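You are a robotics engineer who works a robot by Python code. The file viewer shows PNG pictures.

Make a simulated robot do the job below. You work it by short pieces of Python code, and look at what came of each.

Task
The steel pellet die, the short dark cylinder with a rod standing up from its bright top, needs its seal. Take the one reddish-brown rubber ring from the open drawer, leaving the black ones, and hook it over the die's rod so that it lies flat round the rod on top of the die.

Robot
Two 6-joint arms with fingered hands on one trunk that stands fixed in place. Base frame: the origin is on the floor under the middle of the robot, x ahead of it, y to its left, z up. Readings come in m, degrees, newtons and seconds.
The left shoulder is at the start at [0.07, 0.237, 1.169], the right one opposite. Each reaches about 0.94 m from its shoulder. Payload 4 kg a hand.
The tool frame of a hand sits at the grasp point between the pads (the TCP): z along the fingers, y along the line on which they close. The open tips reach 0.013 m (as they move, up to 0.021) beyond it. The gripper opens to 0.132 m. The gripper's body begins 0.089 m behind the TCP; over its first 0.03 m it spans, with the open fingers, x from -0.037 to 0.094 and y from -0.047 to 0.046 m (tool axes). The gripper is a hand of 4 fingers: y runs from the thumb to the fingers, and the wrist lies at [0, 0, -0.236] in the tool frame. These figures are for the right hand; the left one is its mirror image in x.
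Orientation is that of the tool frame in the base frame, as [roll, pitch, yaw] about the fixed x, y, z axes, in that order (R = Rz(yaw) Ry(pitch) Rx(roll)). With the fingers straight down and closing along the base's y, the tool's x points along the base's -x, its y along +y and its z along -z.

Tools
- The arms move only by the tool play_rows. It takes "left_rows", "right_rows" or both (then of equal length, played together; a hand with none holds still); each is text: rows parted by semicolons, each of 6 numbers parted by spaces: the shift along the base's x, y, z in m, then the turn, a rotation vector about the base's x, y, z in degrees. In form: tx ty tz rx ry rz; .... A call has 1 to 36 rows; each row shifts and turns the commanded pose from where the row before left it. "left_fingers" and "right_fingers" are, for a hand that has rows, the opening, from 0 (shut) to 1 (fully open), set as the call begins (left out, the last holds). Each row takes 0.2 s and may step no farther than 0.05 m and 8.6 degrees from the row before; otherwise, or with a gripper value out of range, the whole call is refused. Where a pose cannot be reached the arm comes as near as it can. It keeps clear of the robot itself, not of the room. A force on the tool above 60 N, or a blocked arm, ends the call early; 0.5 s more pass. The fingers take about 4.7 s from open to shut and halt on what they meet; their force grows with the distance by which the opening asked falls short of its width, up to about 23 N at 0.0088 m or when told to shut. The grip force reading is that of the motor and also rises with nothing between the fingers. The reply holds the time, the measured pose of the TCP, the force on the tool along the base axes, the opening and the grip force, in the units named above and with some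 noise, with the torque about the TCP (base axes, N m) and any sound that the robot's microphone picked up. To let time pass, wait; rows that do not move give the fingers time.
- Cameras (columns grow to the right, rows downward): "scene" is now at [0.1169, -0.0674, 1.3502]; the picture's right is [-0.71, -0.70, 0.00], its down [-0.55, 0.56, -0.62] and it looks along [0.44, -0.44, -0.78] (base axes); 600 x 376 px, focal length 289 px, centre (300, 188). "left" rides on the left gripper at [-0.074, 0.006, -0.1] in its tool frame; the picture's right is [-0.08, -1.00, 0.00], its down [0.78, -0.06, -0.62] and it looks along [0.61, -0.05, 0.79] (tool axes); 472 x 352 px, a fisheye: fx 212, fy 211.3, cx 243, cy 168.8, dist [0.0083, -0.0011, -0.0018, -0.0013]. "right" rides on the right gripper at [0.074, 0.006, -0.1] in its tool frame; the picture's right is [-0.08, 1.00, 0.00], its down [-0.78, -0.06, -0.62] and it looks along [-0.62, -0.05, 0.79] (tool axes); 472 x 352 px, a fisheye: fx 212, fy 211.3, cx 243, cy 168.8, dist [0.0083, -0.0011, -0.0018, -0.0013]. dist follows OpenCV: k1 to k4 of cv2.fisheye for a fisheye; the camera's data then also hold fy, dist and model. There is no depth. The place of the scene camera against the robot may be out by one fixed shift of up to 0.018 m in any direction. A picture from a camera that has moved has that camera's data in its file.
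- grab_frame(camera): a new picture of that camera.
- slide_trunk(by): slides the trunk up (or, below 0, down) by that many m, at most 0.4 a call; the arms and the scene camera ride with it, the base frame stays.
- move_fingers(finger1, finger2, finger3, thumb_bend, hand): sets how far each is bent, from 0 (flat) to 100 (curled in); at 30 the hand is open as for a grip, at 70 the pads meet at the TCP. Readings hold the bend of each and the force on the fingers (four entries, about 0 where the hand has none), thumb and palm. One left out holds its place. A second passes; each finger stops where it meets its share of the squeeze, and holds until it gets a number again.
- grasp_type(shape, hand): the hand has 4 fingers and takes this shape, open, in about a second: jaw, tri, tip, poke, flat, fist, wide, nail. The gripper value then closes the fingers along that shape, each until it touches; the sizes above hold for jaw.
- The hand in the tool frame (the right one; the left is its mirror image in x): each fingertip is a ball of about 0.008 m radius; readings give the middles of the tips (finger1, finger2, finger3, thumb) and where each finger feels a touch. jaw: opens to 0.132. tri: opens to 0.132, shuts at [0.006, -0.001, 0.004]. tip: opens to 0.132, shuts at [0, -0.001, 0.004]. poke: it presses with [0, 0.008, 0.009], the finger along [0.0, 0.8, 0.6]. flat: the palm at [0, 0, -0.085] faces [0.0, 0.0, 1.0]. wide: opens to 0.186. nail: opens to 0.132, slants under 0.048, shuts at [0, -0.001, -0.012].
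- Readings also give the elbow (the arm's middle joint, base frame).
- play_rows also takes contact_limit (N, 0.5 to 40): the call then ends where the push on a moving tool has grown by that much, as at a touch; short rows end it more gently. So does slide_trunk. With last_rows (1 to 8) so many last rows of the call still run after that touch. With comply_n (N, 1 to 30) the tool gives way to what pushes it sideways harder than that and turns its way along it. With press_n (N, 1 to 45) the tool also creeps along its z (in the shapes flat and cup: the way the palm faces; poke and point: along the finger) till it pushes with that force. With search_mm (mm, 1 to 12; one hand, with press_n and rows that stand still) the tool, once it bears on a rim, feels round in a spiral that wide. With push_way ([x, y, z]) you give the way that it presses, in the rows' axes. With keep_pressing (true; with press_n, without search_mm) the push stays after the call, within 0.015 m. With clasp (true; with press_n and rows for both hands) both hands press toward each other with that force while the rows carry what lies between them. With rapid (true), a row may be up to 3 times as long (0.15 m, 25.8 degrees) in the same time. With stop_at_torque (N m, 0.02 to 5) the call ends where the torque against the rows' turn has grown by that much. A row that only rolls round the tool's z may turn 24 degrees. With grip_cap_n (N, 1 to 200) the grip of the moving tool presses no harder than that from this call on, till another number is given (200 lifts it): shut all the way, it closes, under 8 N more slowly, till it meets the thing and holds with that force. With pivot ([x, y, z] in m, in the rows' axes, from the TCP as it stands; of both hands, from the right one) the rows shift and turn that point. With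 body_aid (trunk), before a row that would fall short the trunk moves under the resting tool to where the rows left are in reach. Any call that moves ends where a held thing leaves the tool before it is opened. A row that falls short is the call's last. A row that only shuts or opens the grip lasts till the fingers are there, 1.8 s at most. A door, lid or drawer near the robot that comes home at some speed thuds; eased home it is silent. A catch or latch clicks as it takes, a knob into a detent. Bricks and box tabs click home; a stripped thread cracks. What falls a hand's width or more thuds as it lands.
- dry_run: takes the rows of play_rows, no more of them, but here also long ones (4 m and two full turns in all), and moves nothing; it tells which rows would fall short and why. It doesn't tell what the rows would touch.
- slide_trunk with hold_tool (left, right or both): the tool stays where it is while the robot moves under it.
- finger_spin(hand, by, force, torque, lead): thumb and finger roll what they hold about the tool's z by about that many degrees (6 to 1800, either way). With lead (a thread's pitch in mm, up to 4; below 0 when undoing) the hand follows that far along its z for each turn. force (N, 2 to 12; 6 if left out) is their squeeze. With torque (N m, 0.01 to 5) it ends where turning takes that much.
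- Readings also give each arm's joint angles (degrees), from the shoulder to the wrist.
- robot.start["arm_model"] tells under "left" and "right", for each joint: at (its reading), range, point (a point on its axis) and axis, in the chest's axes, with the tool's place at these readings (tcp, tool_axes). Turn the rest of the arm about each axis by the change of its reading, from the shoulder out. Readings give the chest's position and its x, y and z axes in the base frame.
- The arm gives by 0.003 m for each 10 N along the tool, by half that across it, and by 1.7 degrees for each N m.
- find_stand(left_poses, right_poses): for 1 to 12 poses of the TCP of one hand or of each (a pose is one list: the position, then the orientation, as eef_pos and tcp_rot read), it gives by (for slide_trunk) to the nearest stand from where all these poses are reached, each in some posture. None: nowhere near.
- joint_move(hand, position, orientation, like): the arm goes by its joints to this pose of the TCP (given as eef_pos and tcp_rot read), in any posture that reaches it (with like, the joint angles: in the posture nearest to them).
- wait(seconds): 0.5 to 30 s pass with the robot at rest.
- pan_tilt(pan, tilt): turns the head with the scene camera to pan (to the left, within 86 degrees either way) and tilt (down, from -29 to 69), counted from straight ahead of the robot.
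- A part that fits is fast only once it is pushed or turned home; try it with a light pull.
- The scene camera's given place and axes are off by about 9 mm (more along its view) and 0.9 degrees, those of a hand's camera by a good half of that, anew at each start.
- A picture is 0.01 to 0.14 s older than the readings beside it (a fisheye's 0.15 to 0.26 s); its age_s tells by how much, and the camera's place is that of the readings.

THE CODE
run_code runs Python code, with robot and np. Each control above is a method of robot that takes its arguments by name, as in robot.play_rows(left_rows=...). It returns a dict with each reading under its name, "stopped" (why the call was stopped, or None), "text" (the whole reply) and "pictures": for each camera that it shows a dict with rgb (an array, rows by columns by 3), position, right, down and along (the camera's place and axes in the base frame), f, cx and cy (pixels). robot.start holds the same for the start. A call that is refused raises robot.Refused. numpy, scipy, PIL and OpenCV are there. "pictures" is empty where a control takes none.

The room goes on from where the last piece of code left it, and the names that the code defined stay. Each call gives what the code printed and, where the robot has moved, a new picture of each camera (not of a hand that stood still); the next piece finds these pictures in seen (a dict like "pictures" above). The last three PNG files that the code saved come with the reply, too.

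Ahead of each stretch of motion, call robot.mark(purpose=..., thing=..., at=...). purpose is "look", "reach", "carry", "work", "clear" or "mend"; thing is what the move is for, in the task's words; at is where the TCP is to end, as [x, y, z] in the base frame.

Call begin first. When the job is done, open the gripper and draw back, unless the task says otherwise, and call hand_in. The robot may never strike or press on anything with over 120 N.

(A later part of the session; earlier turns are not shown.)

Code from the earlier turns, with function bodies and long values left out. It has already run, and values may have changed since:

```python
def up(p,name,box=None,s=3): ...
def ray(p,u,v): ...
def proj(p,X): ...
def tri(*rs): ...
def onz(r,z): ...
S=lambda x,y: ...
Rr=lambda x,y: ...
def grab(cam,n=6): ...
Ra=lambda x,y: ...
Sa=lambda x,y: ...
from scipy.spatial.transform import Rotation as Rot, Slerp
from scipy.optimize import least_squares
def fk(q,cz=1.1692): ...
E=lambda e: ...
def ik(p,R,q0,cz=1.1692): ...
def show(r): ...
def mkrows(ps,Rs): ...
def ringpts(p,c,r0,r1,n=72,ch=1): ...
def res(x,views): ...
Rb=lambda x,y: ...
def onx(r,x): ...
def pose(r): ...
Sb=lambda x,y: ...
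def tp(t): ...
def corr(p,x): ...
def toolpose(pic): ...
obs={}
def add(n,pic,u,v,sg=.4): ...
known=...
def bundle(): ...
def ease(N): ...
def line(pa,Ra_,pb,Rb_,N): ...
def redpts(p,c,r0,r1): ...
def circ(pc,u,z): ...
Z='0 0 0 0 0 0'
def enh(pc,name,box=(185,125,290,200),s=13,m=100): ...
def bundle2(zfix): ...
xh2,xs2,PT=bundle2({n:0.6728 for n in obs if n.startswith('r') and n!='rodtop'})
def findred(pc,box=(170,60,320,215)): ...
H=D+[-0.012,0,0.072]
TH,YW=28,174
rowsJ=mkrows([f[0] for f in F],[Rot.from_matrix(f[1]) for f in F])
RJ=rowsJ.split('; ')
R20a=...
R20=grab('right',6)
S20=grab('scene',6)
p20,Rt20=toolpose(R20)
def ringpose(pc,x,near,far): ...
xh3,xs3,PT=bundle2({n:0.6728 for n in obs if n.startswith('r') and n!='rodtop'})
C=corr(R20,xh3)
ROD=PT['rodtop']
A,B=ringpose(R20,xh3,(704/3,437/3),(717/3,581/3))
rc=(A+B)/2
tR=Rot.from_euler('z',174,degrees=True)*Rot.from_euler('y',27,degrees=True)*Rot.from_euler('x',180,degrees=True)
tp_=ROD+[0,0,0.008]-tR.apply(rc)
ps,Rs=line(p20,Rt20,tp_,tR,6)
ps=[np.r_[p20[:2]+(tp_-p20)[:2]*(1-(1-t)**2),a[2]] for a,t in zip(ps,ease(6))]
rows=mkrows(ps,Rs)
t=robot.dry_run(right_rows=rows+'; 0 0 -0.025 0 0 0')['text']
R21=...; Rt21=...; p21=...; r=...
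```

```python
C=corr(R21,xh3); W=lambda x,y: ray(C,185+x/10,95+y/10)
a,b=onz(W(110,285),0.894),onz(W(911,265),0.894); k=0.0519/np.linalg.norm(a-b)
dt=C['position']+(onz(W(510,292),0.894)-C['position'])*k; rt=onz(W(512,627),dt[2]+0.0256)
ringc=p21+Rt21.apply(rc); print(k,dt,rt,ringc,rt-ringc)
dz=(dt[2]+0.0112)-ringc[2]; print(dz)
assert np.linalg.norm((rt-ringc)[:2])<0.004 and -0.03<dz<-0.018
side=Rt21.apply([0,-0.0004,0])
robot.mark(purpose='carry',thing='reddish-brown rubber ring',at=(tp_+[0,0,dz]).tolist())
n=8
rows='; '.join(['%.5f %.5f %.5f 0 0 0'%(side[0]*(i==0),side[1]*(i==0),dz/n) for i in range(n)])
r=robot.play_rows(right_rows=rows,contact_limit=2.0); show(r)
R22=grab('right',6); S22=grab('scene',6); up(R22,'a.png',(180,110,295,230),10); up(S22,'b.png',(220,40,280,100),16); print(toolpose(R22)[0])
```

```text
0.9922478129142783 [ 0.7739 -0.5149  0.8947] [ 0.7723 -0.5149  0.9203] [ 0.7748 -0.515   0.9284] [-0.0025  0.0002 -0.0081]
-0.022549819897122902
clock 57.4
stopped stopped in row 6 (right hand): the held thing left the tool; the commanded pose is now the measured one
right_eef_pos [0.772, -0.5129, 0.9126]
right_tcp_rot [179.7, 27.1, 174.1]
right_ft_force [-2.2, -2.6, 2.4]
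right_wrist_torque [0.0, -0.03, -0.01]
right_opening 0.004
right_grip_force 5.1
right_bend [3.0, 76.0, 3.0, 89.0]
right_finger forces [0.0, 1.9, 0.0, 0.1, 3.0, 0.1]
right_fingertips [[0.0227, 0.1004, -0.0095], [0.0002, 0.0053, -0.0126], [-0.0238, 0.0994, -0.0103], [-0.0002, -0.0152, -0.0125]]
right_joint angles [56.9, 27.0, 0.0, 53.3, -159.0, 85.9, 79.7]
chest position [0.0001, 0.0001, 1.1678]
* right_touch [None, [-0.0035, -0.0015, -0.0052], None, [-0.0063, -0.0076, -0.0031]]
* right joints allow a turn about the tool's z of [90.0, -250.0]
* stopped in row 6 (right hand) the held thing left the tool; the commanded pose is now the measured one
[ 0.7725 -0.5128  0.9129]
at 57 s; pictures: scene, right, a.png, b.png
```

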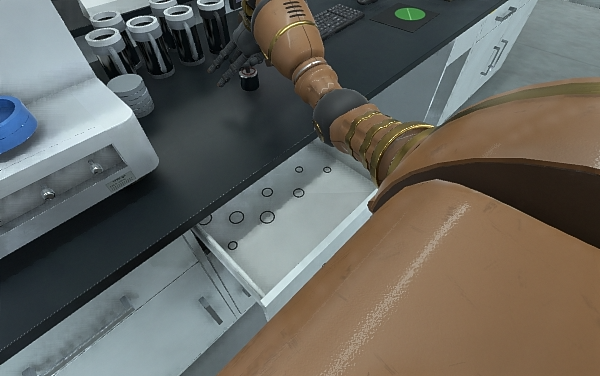

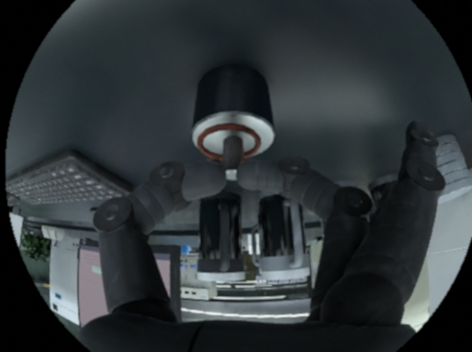

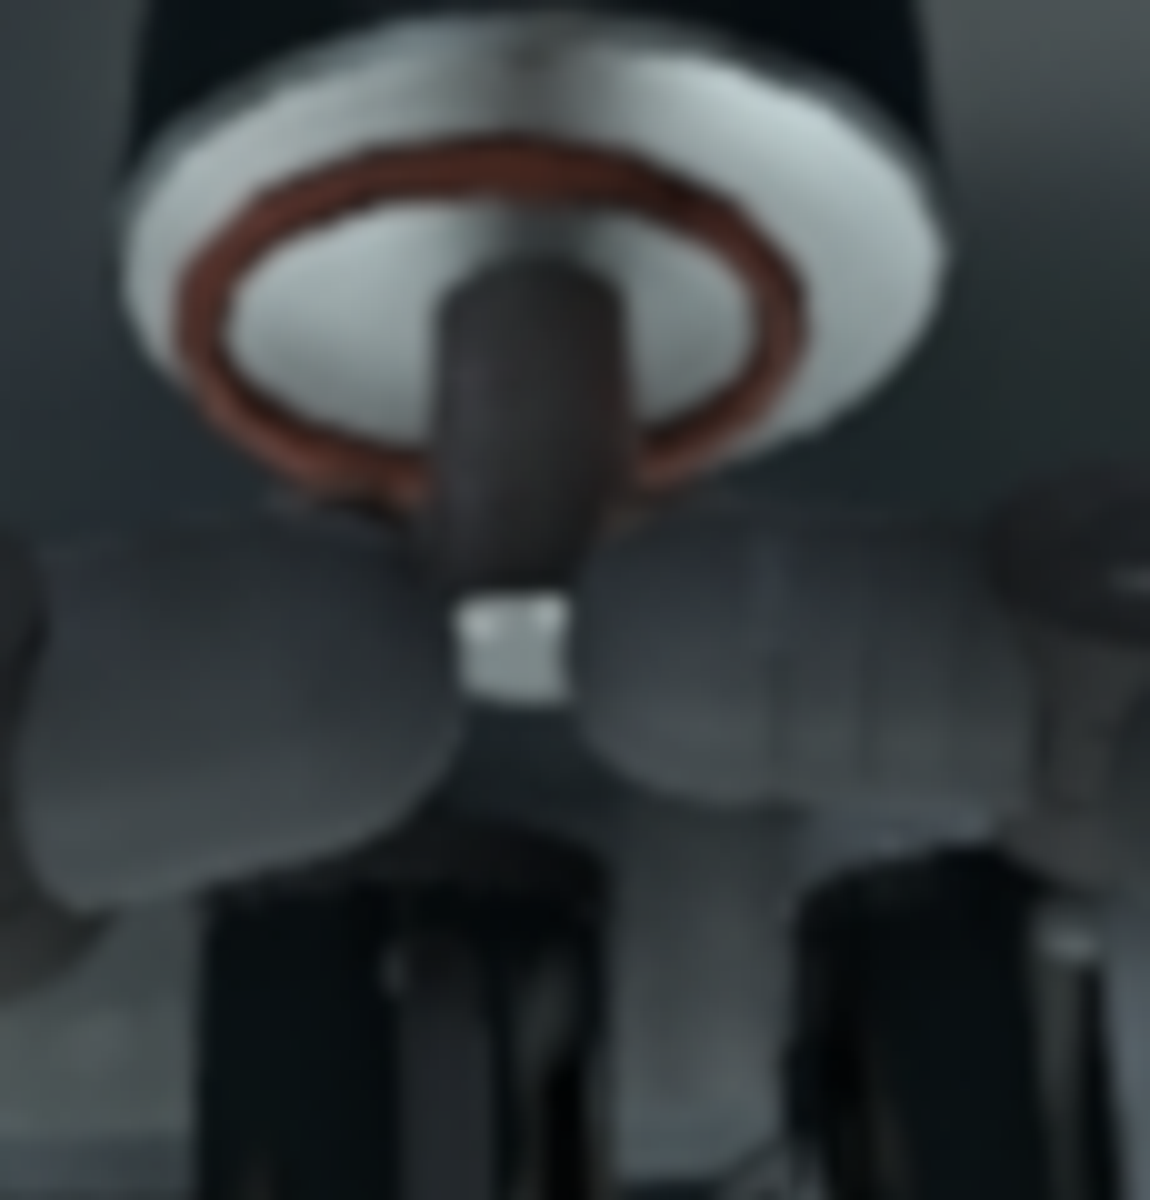

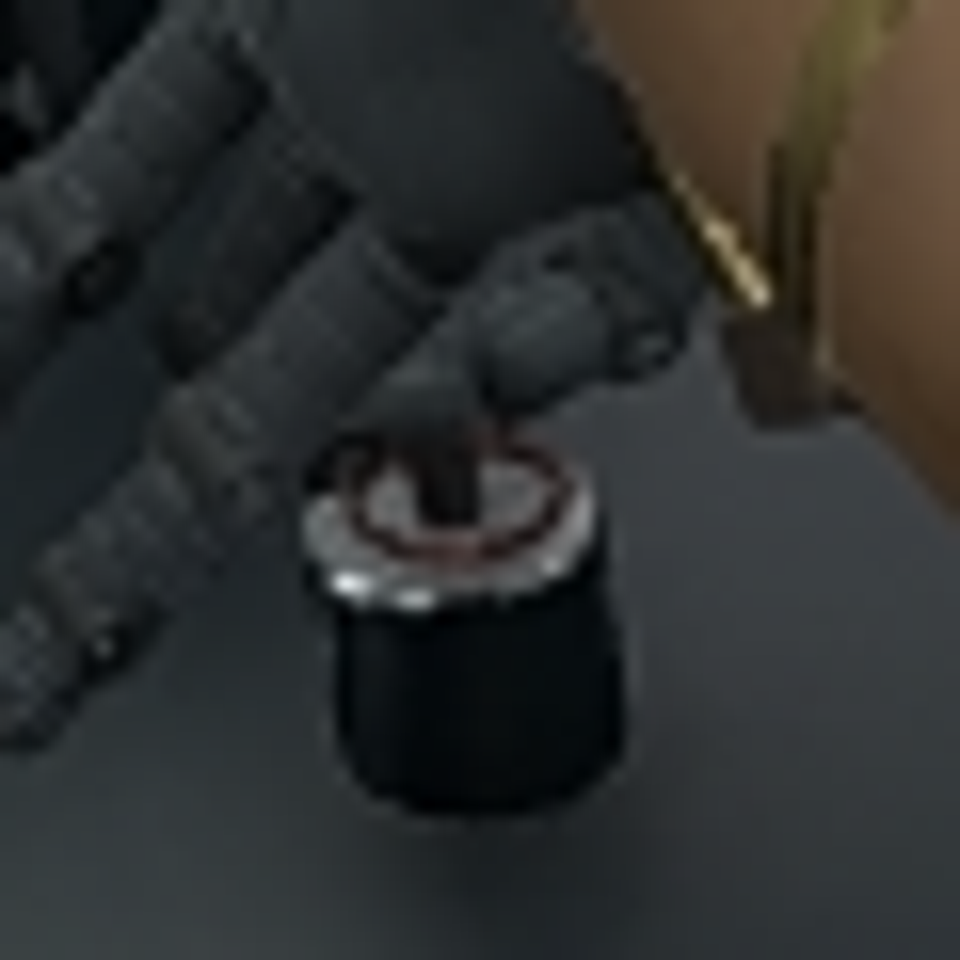

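```python
robot.mark(purpose='clear',thing='steel pellet die',at=[0.68,-0.50,1.03])
r=robot.play_rows(right_rows='; '.join([Z,Z,'-0.002 0 0.004 0 0 0','-0.005 0 0.010 0 0 0','-0.008 0.001 0.016 0 0 0']),right_fingers=0.036/0.132); show(r)
if r['stopped'] is None and max(r['right_finger forces'])<0.5:
    rows='; '.join(['-0.014 0.002 0.017 0 0 0']*5+['-0.007 0.001 0.006 0 0 0'])
    t=robot.dry_run(right_rows=rows)['text']; print(t)
    if t.startswith('every'):
        r=robot.play_rows(right_rows=rows,right_fingers=0.65); show(r)
R23=grab('right',6); S23=grab('scene',8); up(R23,'a.png',(195,45,295,145),10); up(S23,'b.png',(225,50,275,100),20); up(S23,'c.png',(180,110,410,330),5)
```

```text
clock 59.6
stopped None
right_eef_pos [0.7575, -0.512, 0.942]
right_tcp_rot [179.5, 27.0, 174.0]
right_ft_force [-0.3, 0.0, -0.2]
right_wrist_torque [0.02, -0.01, -0.03]
right_opening 0.0367
right_grip_force 0.0
right_bend [1.0, 63.0, 1.0, 46.0]
right_finger forces [0.1, 0.0, 0.0, 0.1, 0.0, 0.0]
right_fingertips [[0.0226, 0.1026, -0.0126], [0.0009, 0.0258, -0.0111], [-0.0231, 0.1022, -0.0126], [0.0007, -0.0284, -0.0125]]
right_joint angles [56.0, 28.5, 0.0, 59.7, -157.5, 91.3, 81.3]
chest position [0.0005, 0.0, 1.1678]
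* right joints allow a turn about the tool's z of [90.0, -250.0]
every row is in reach
right fingertips at the last pose, as now bent (base frame): [[0.665, -0.395, 1.034], [0.678, -0.474, 1.043], [0.705, -0.4, 1.055], [0.672, -0.528, 1.045]]
clock 61.4
stopped None
right_eef_pos [0.6773, -0.5037, 1.0329]
right_tcp_rot [179.4, 27.0, 173.8]
right_ft_force [-0.6, 0.3, 0.0]
right_wrist_torque [-0.03, 0.01, 0.01]
right_opening 0.0852
right_grip_force 0.1
right_bend [1.0, 44.0, 1.0, 45.0]
right_finger forces [0.0, 0.0, 0.1, 0.0, 0.1, 0.0]
right_fingertips [[0.0226, 0.1026, -0.0126], [-0.0003, 0.0515, 0.0064], [-0.0231, 0.1022, -0.0126], [0.0, -0.0521, 0.0042]]
right_joint angles [52.3, 36.2, 0.0, 82.4, -148.0, 109.0, 90.0]
chest position [-0.0002, -0.0001, 1.1684]
* right joints allow a turn about the tool's z of [80.0, -260.0]
at 61 s; pictures: scene, right, a.png, b.png, c.png
```

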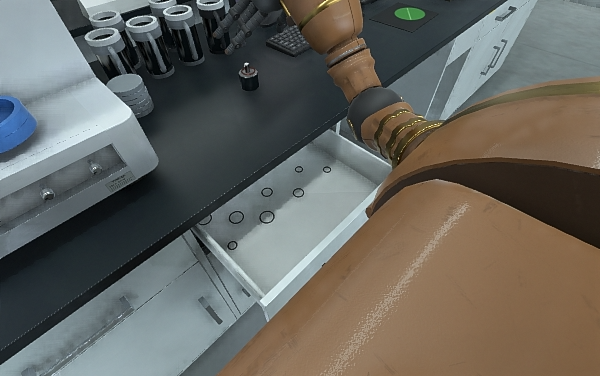

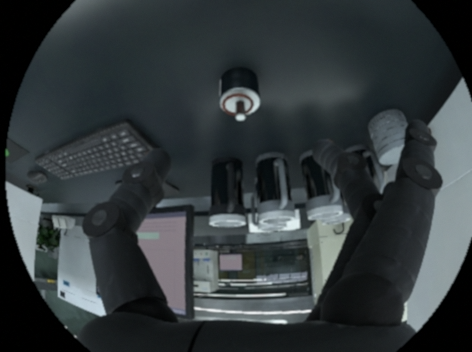

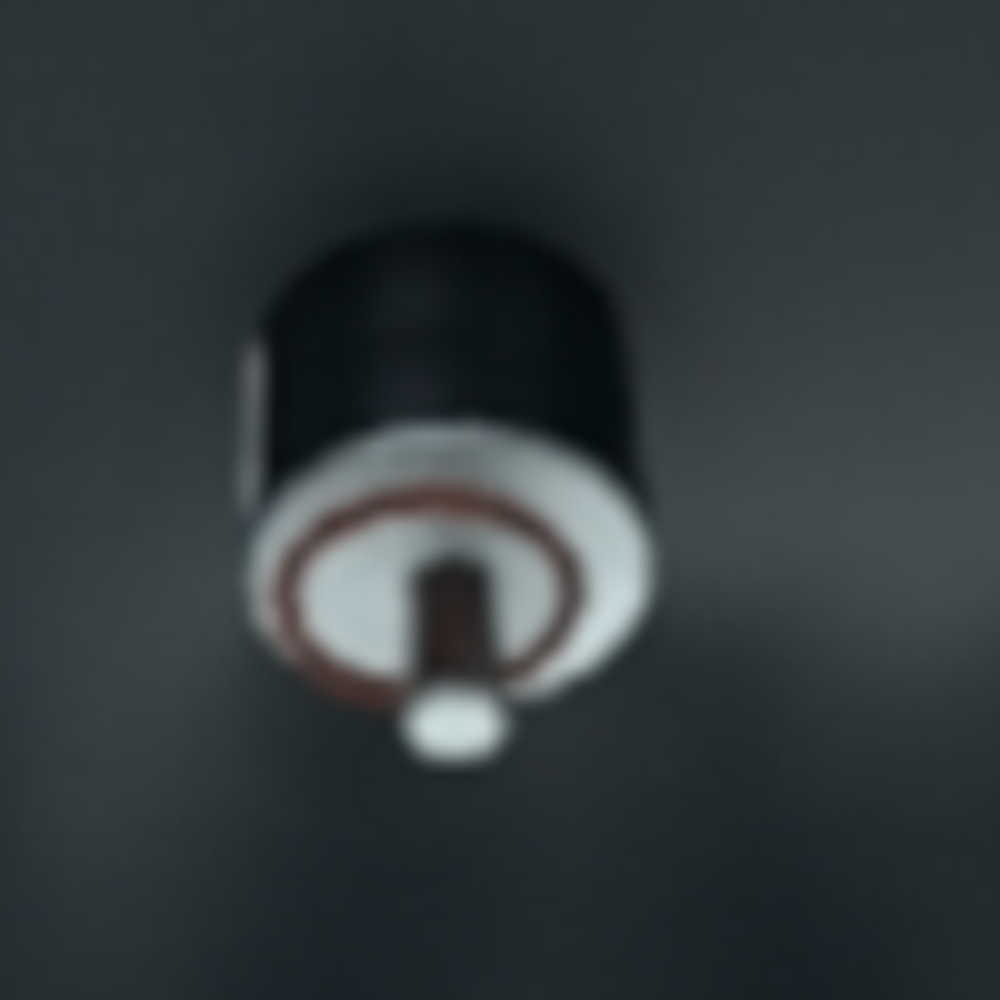

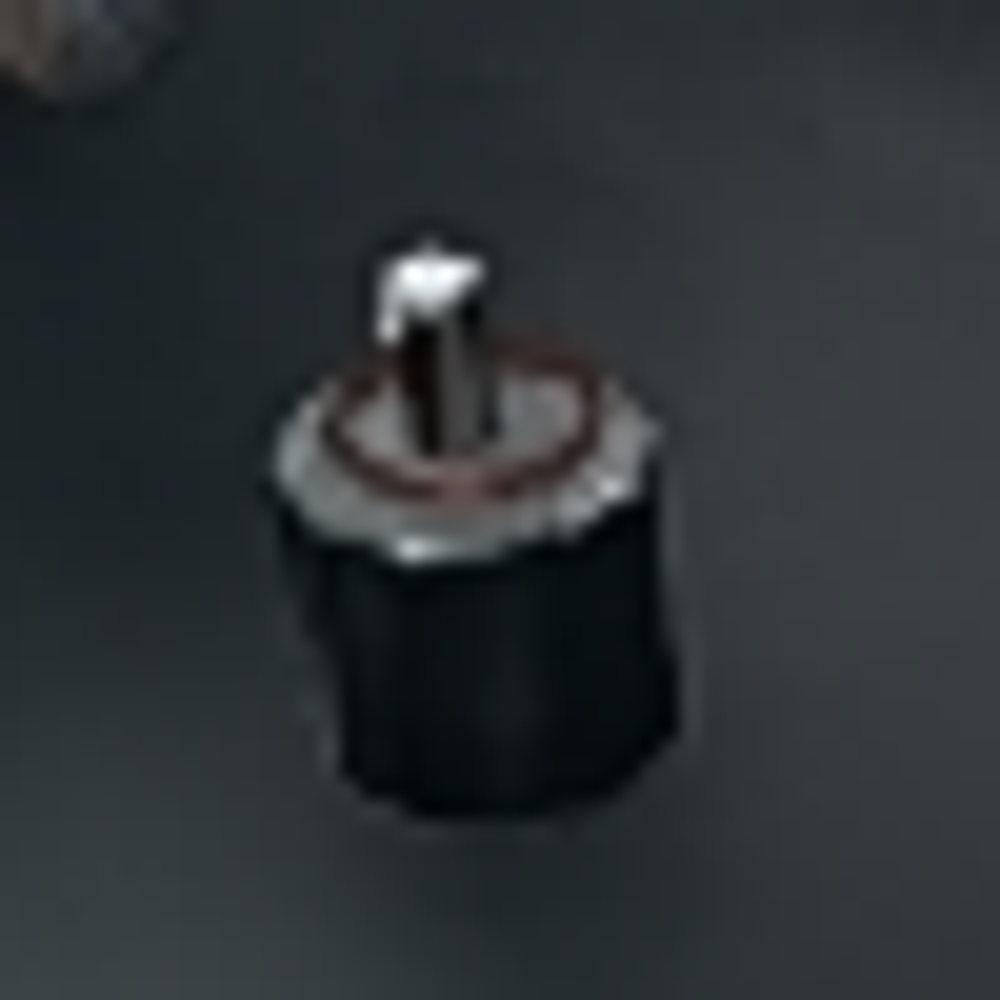

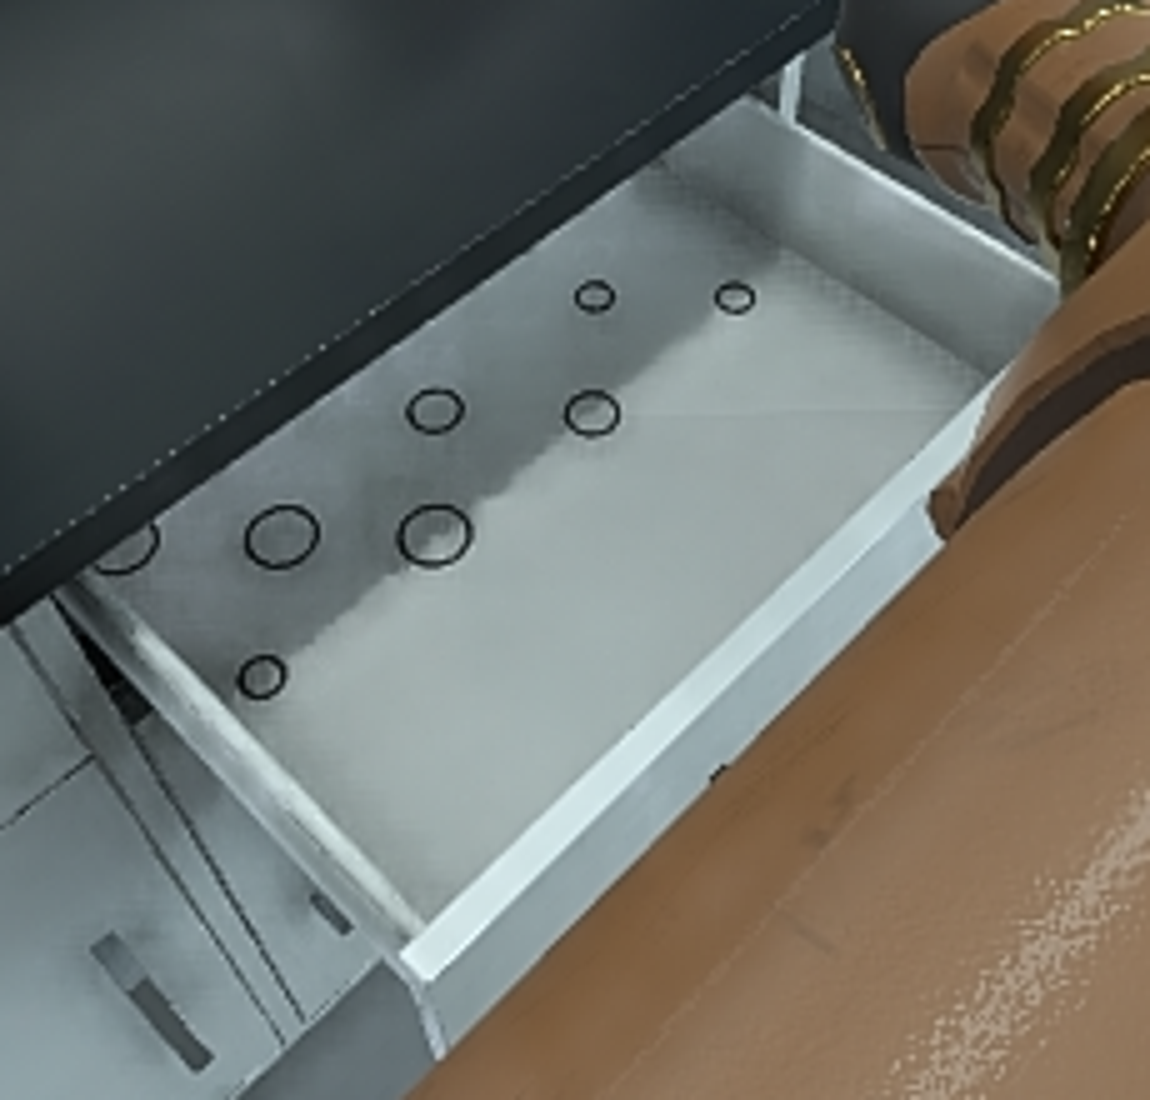

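Request:
hand_in()

```text
Handed in.
```

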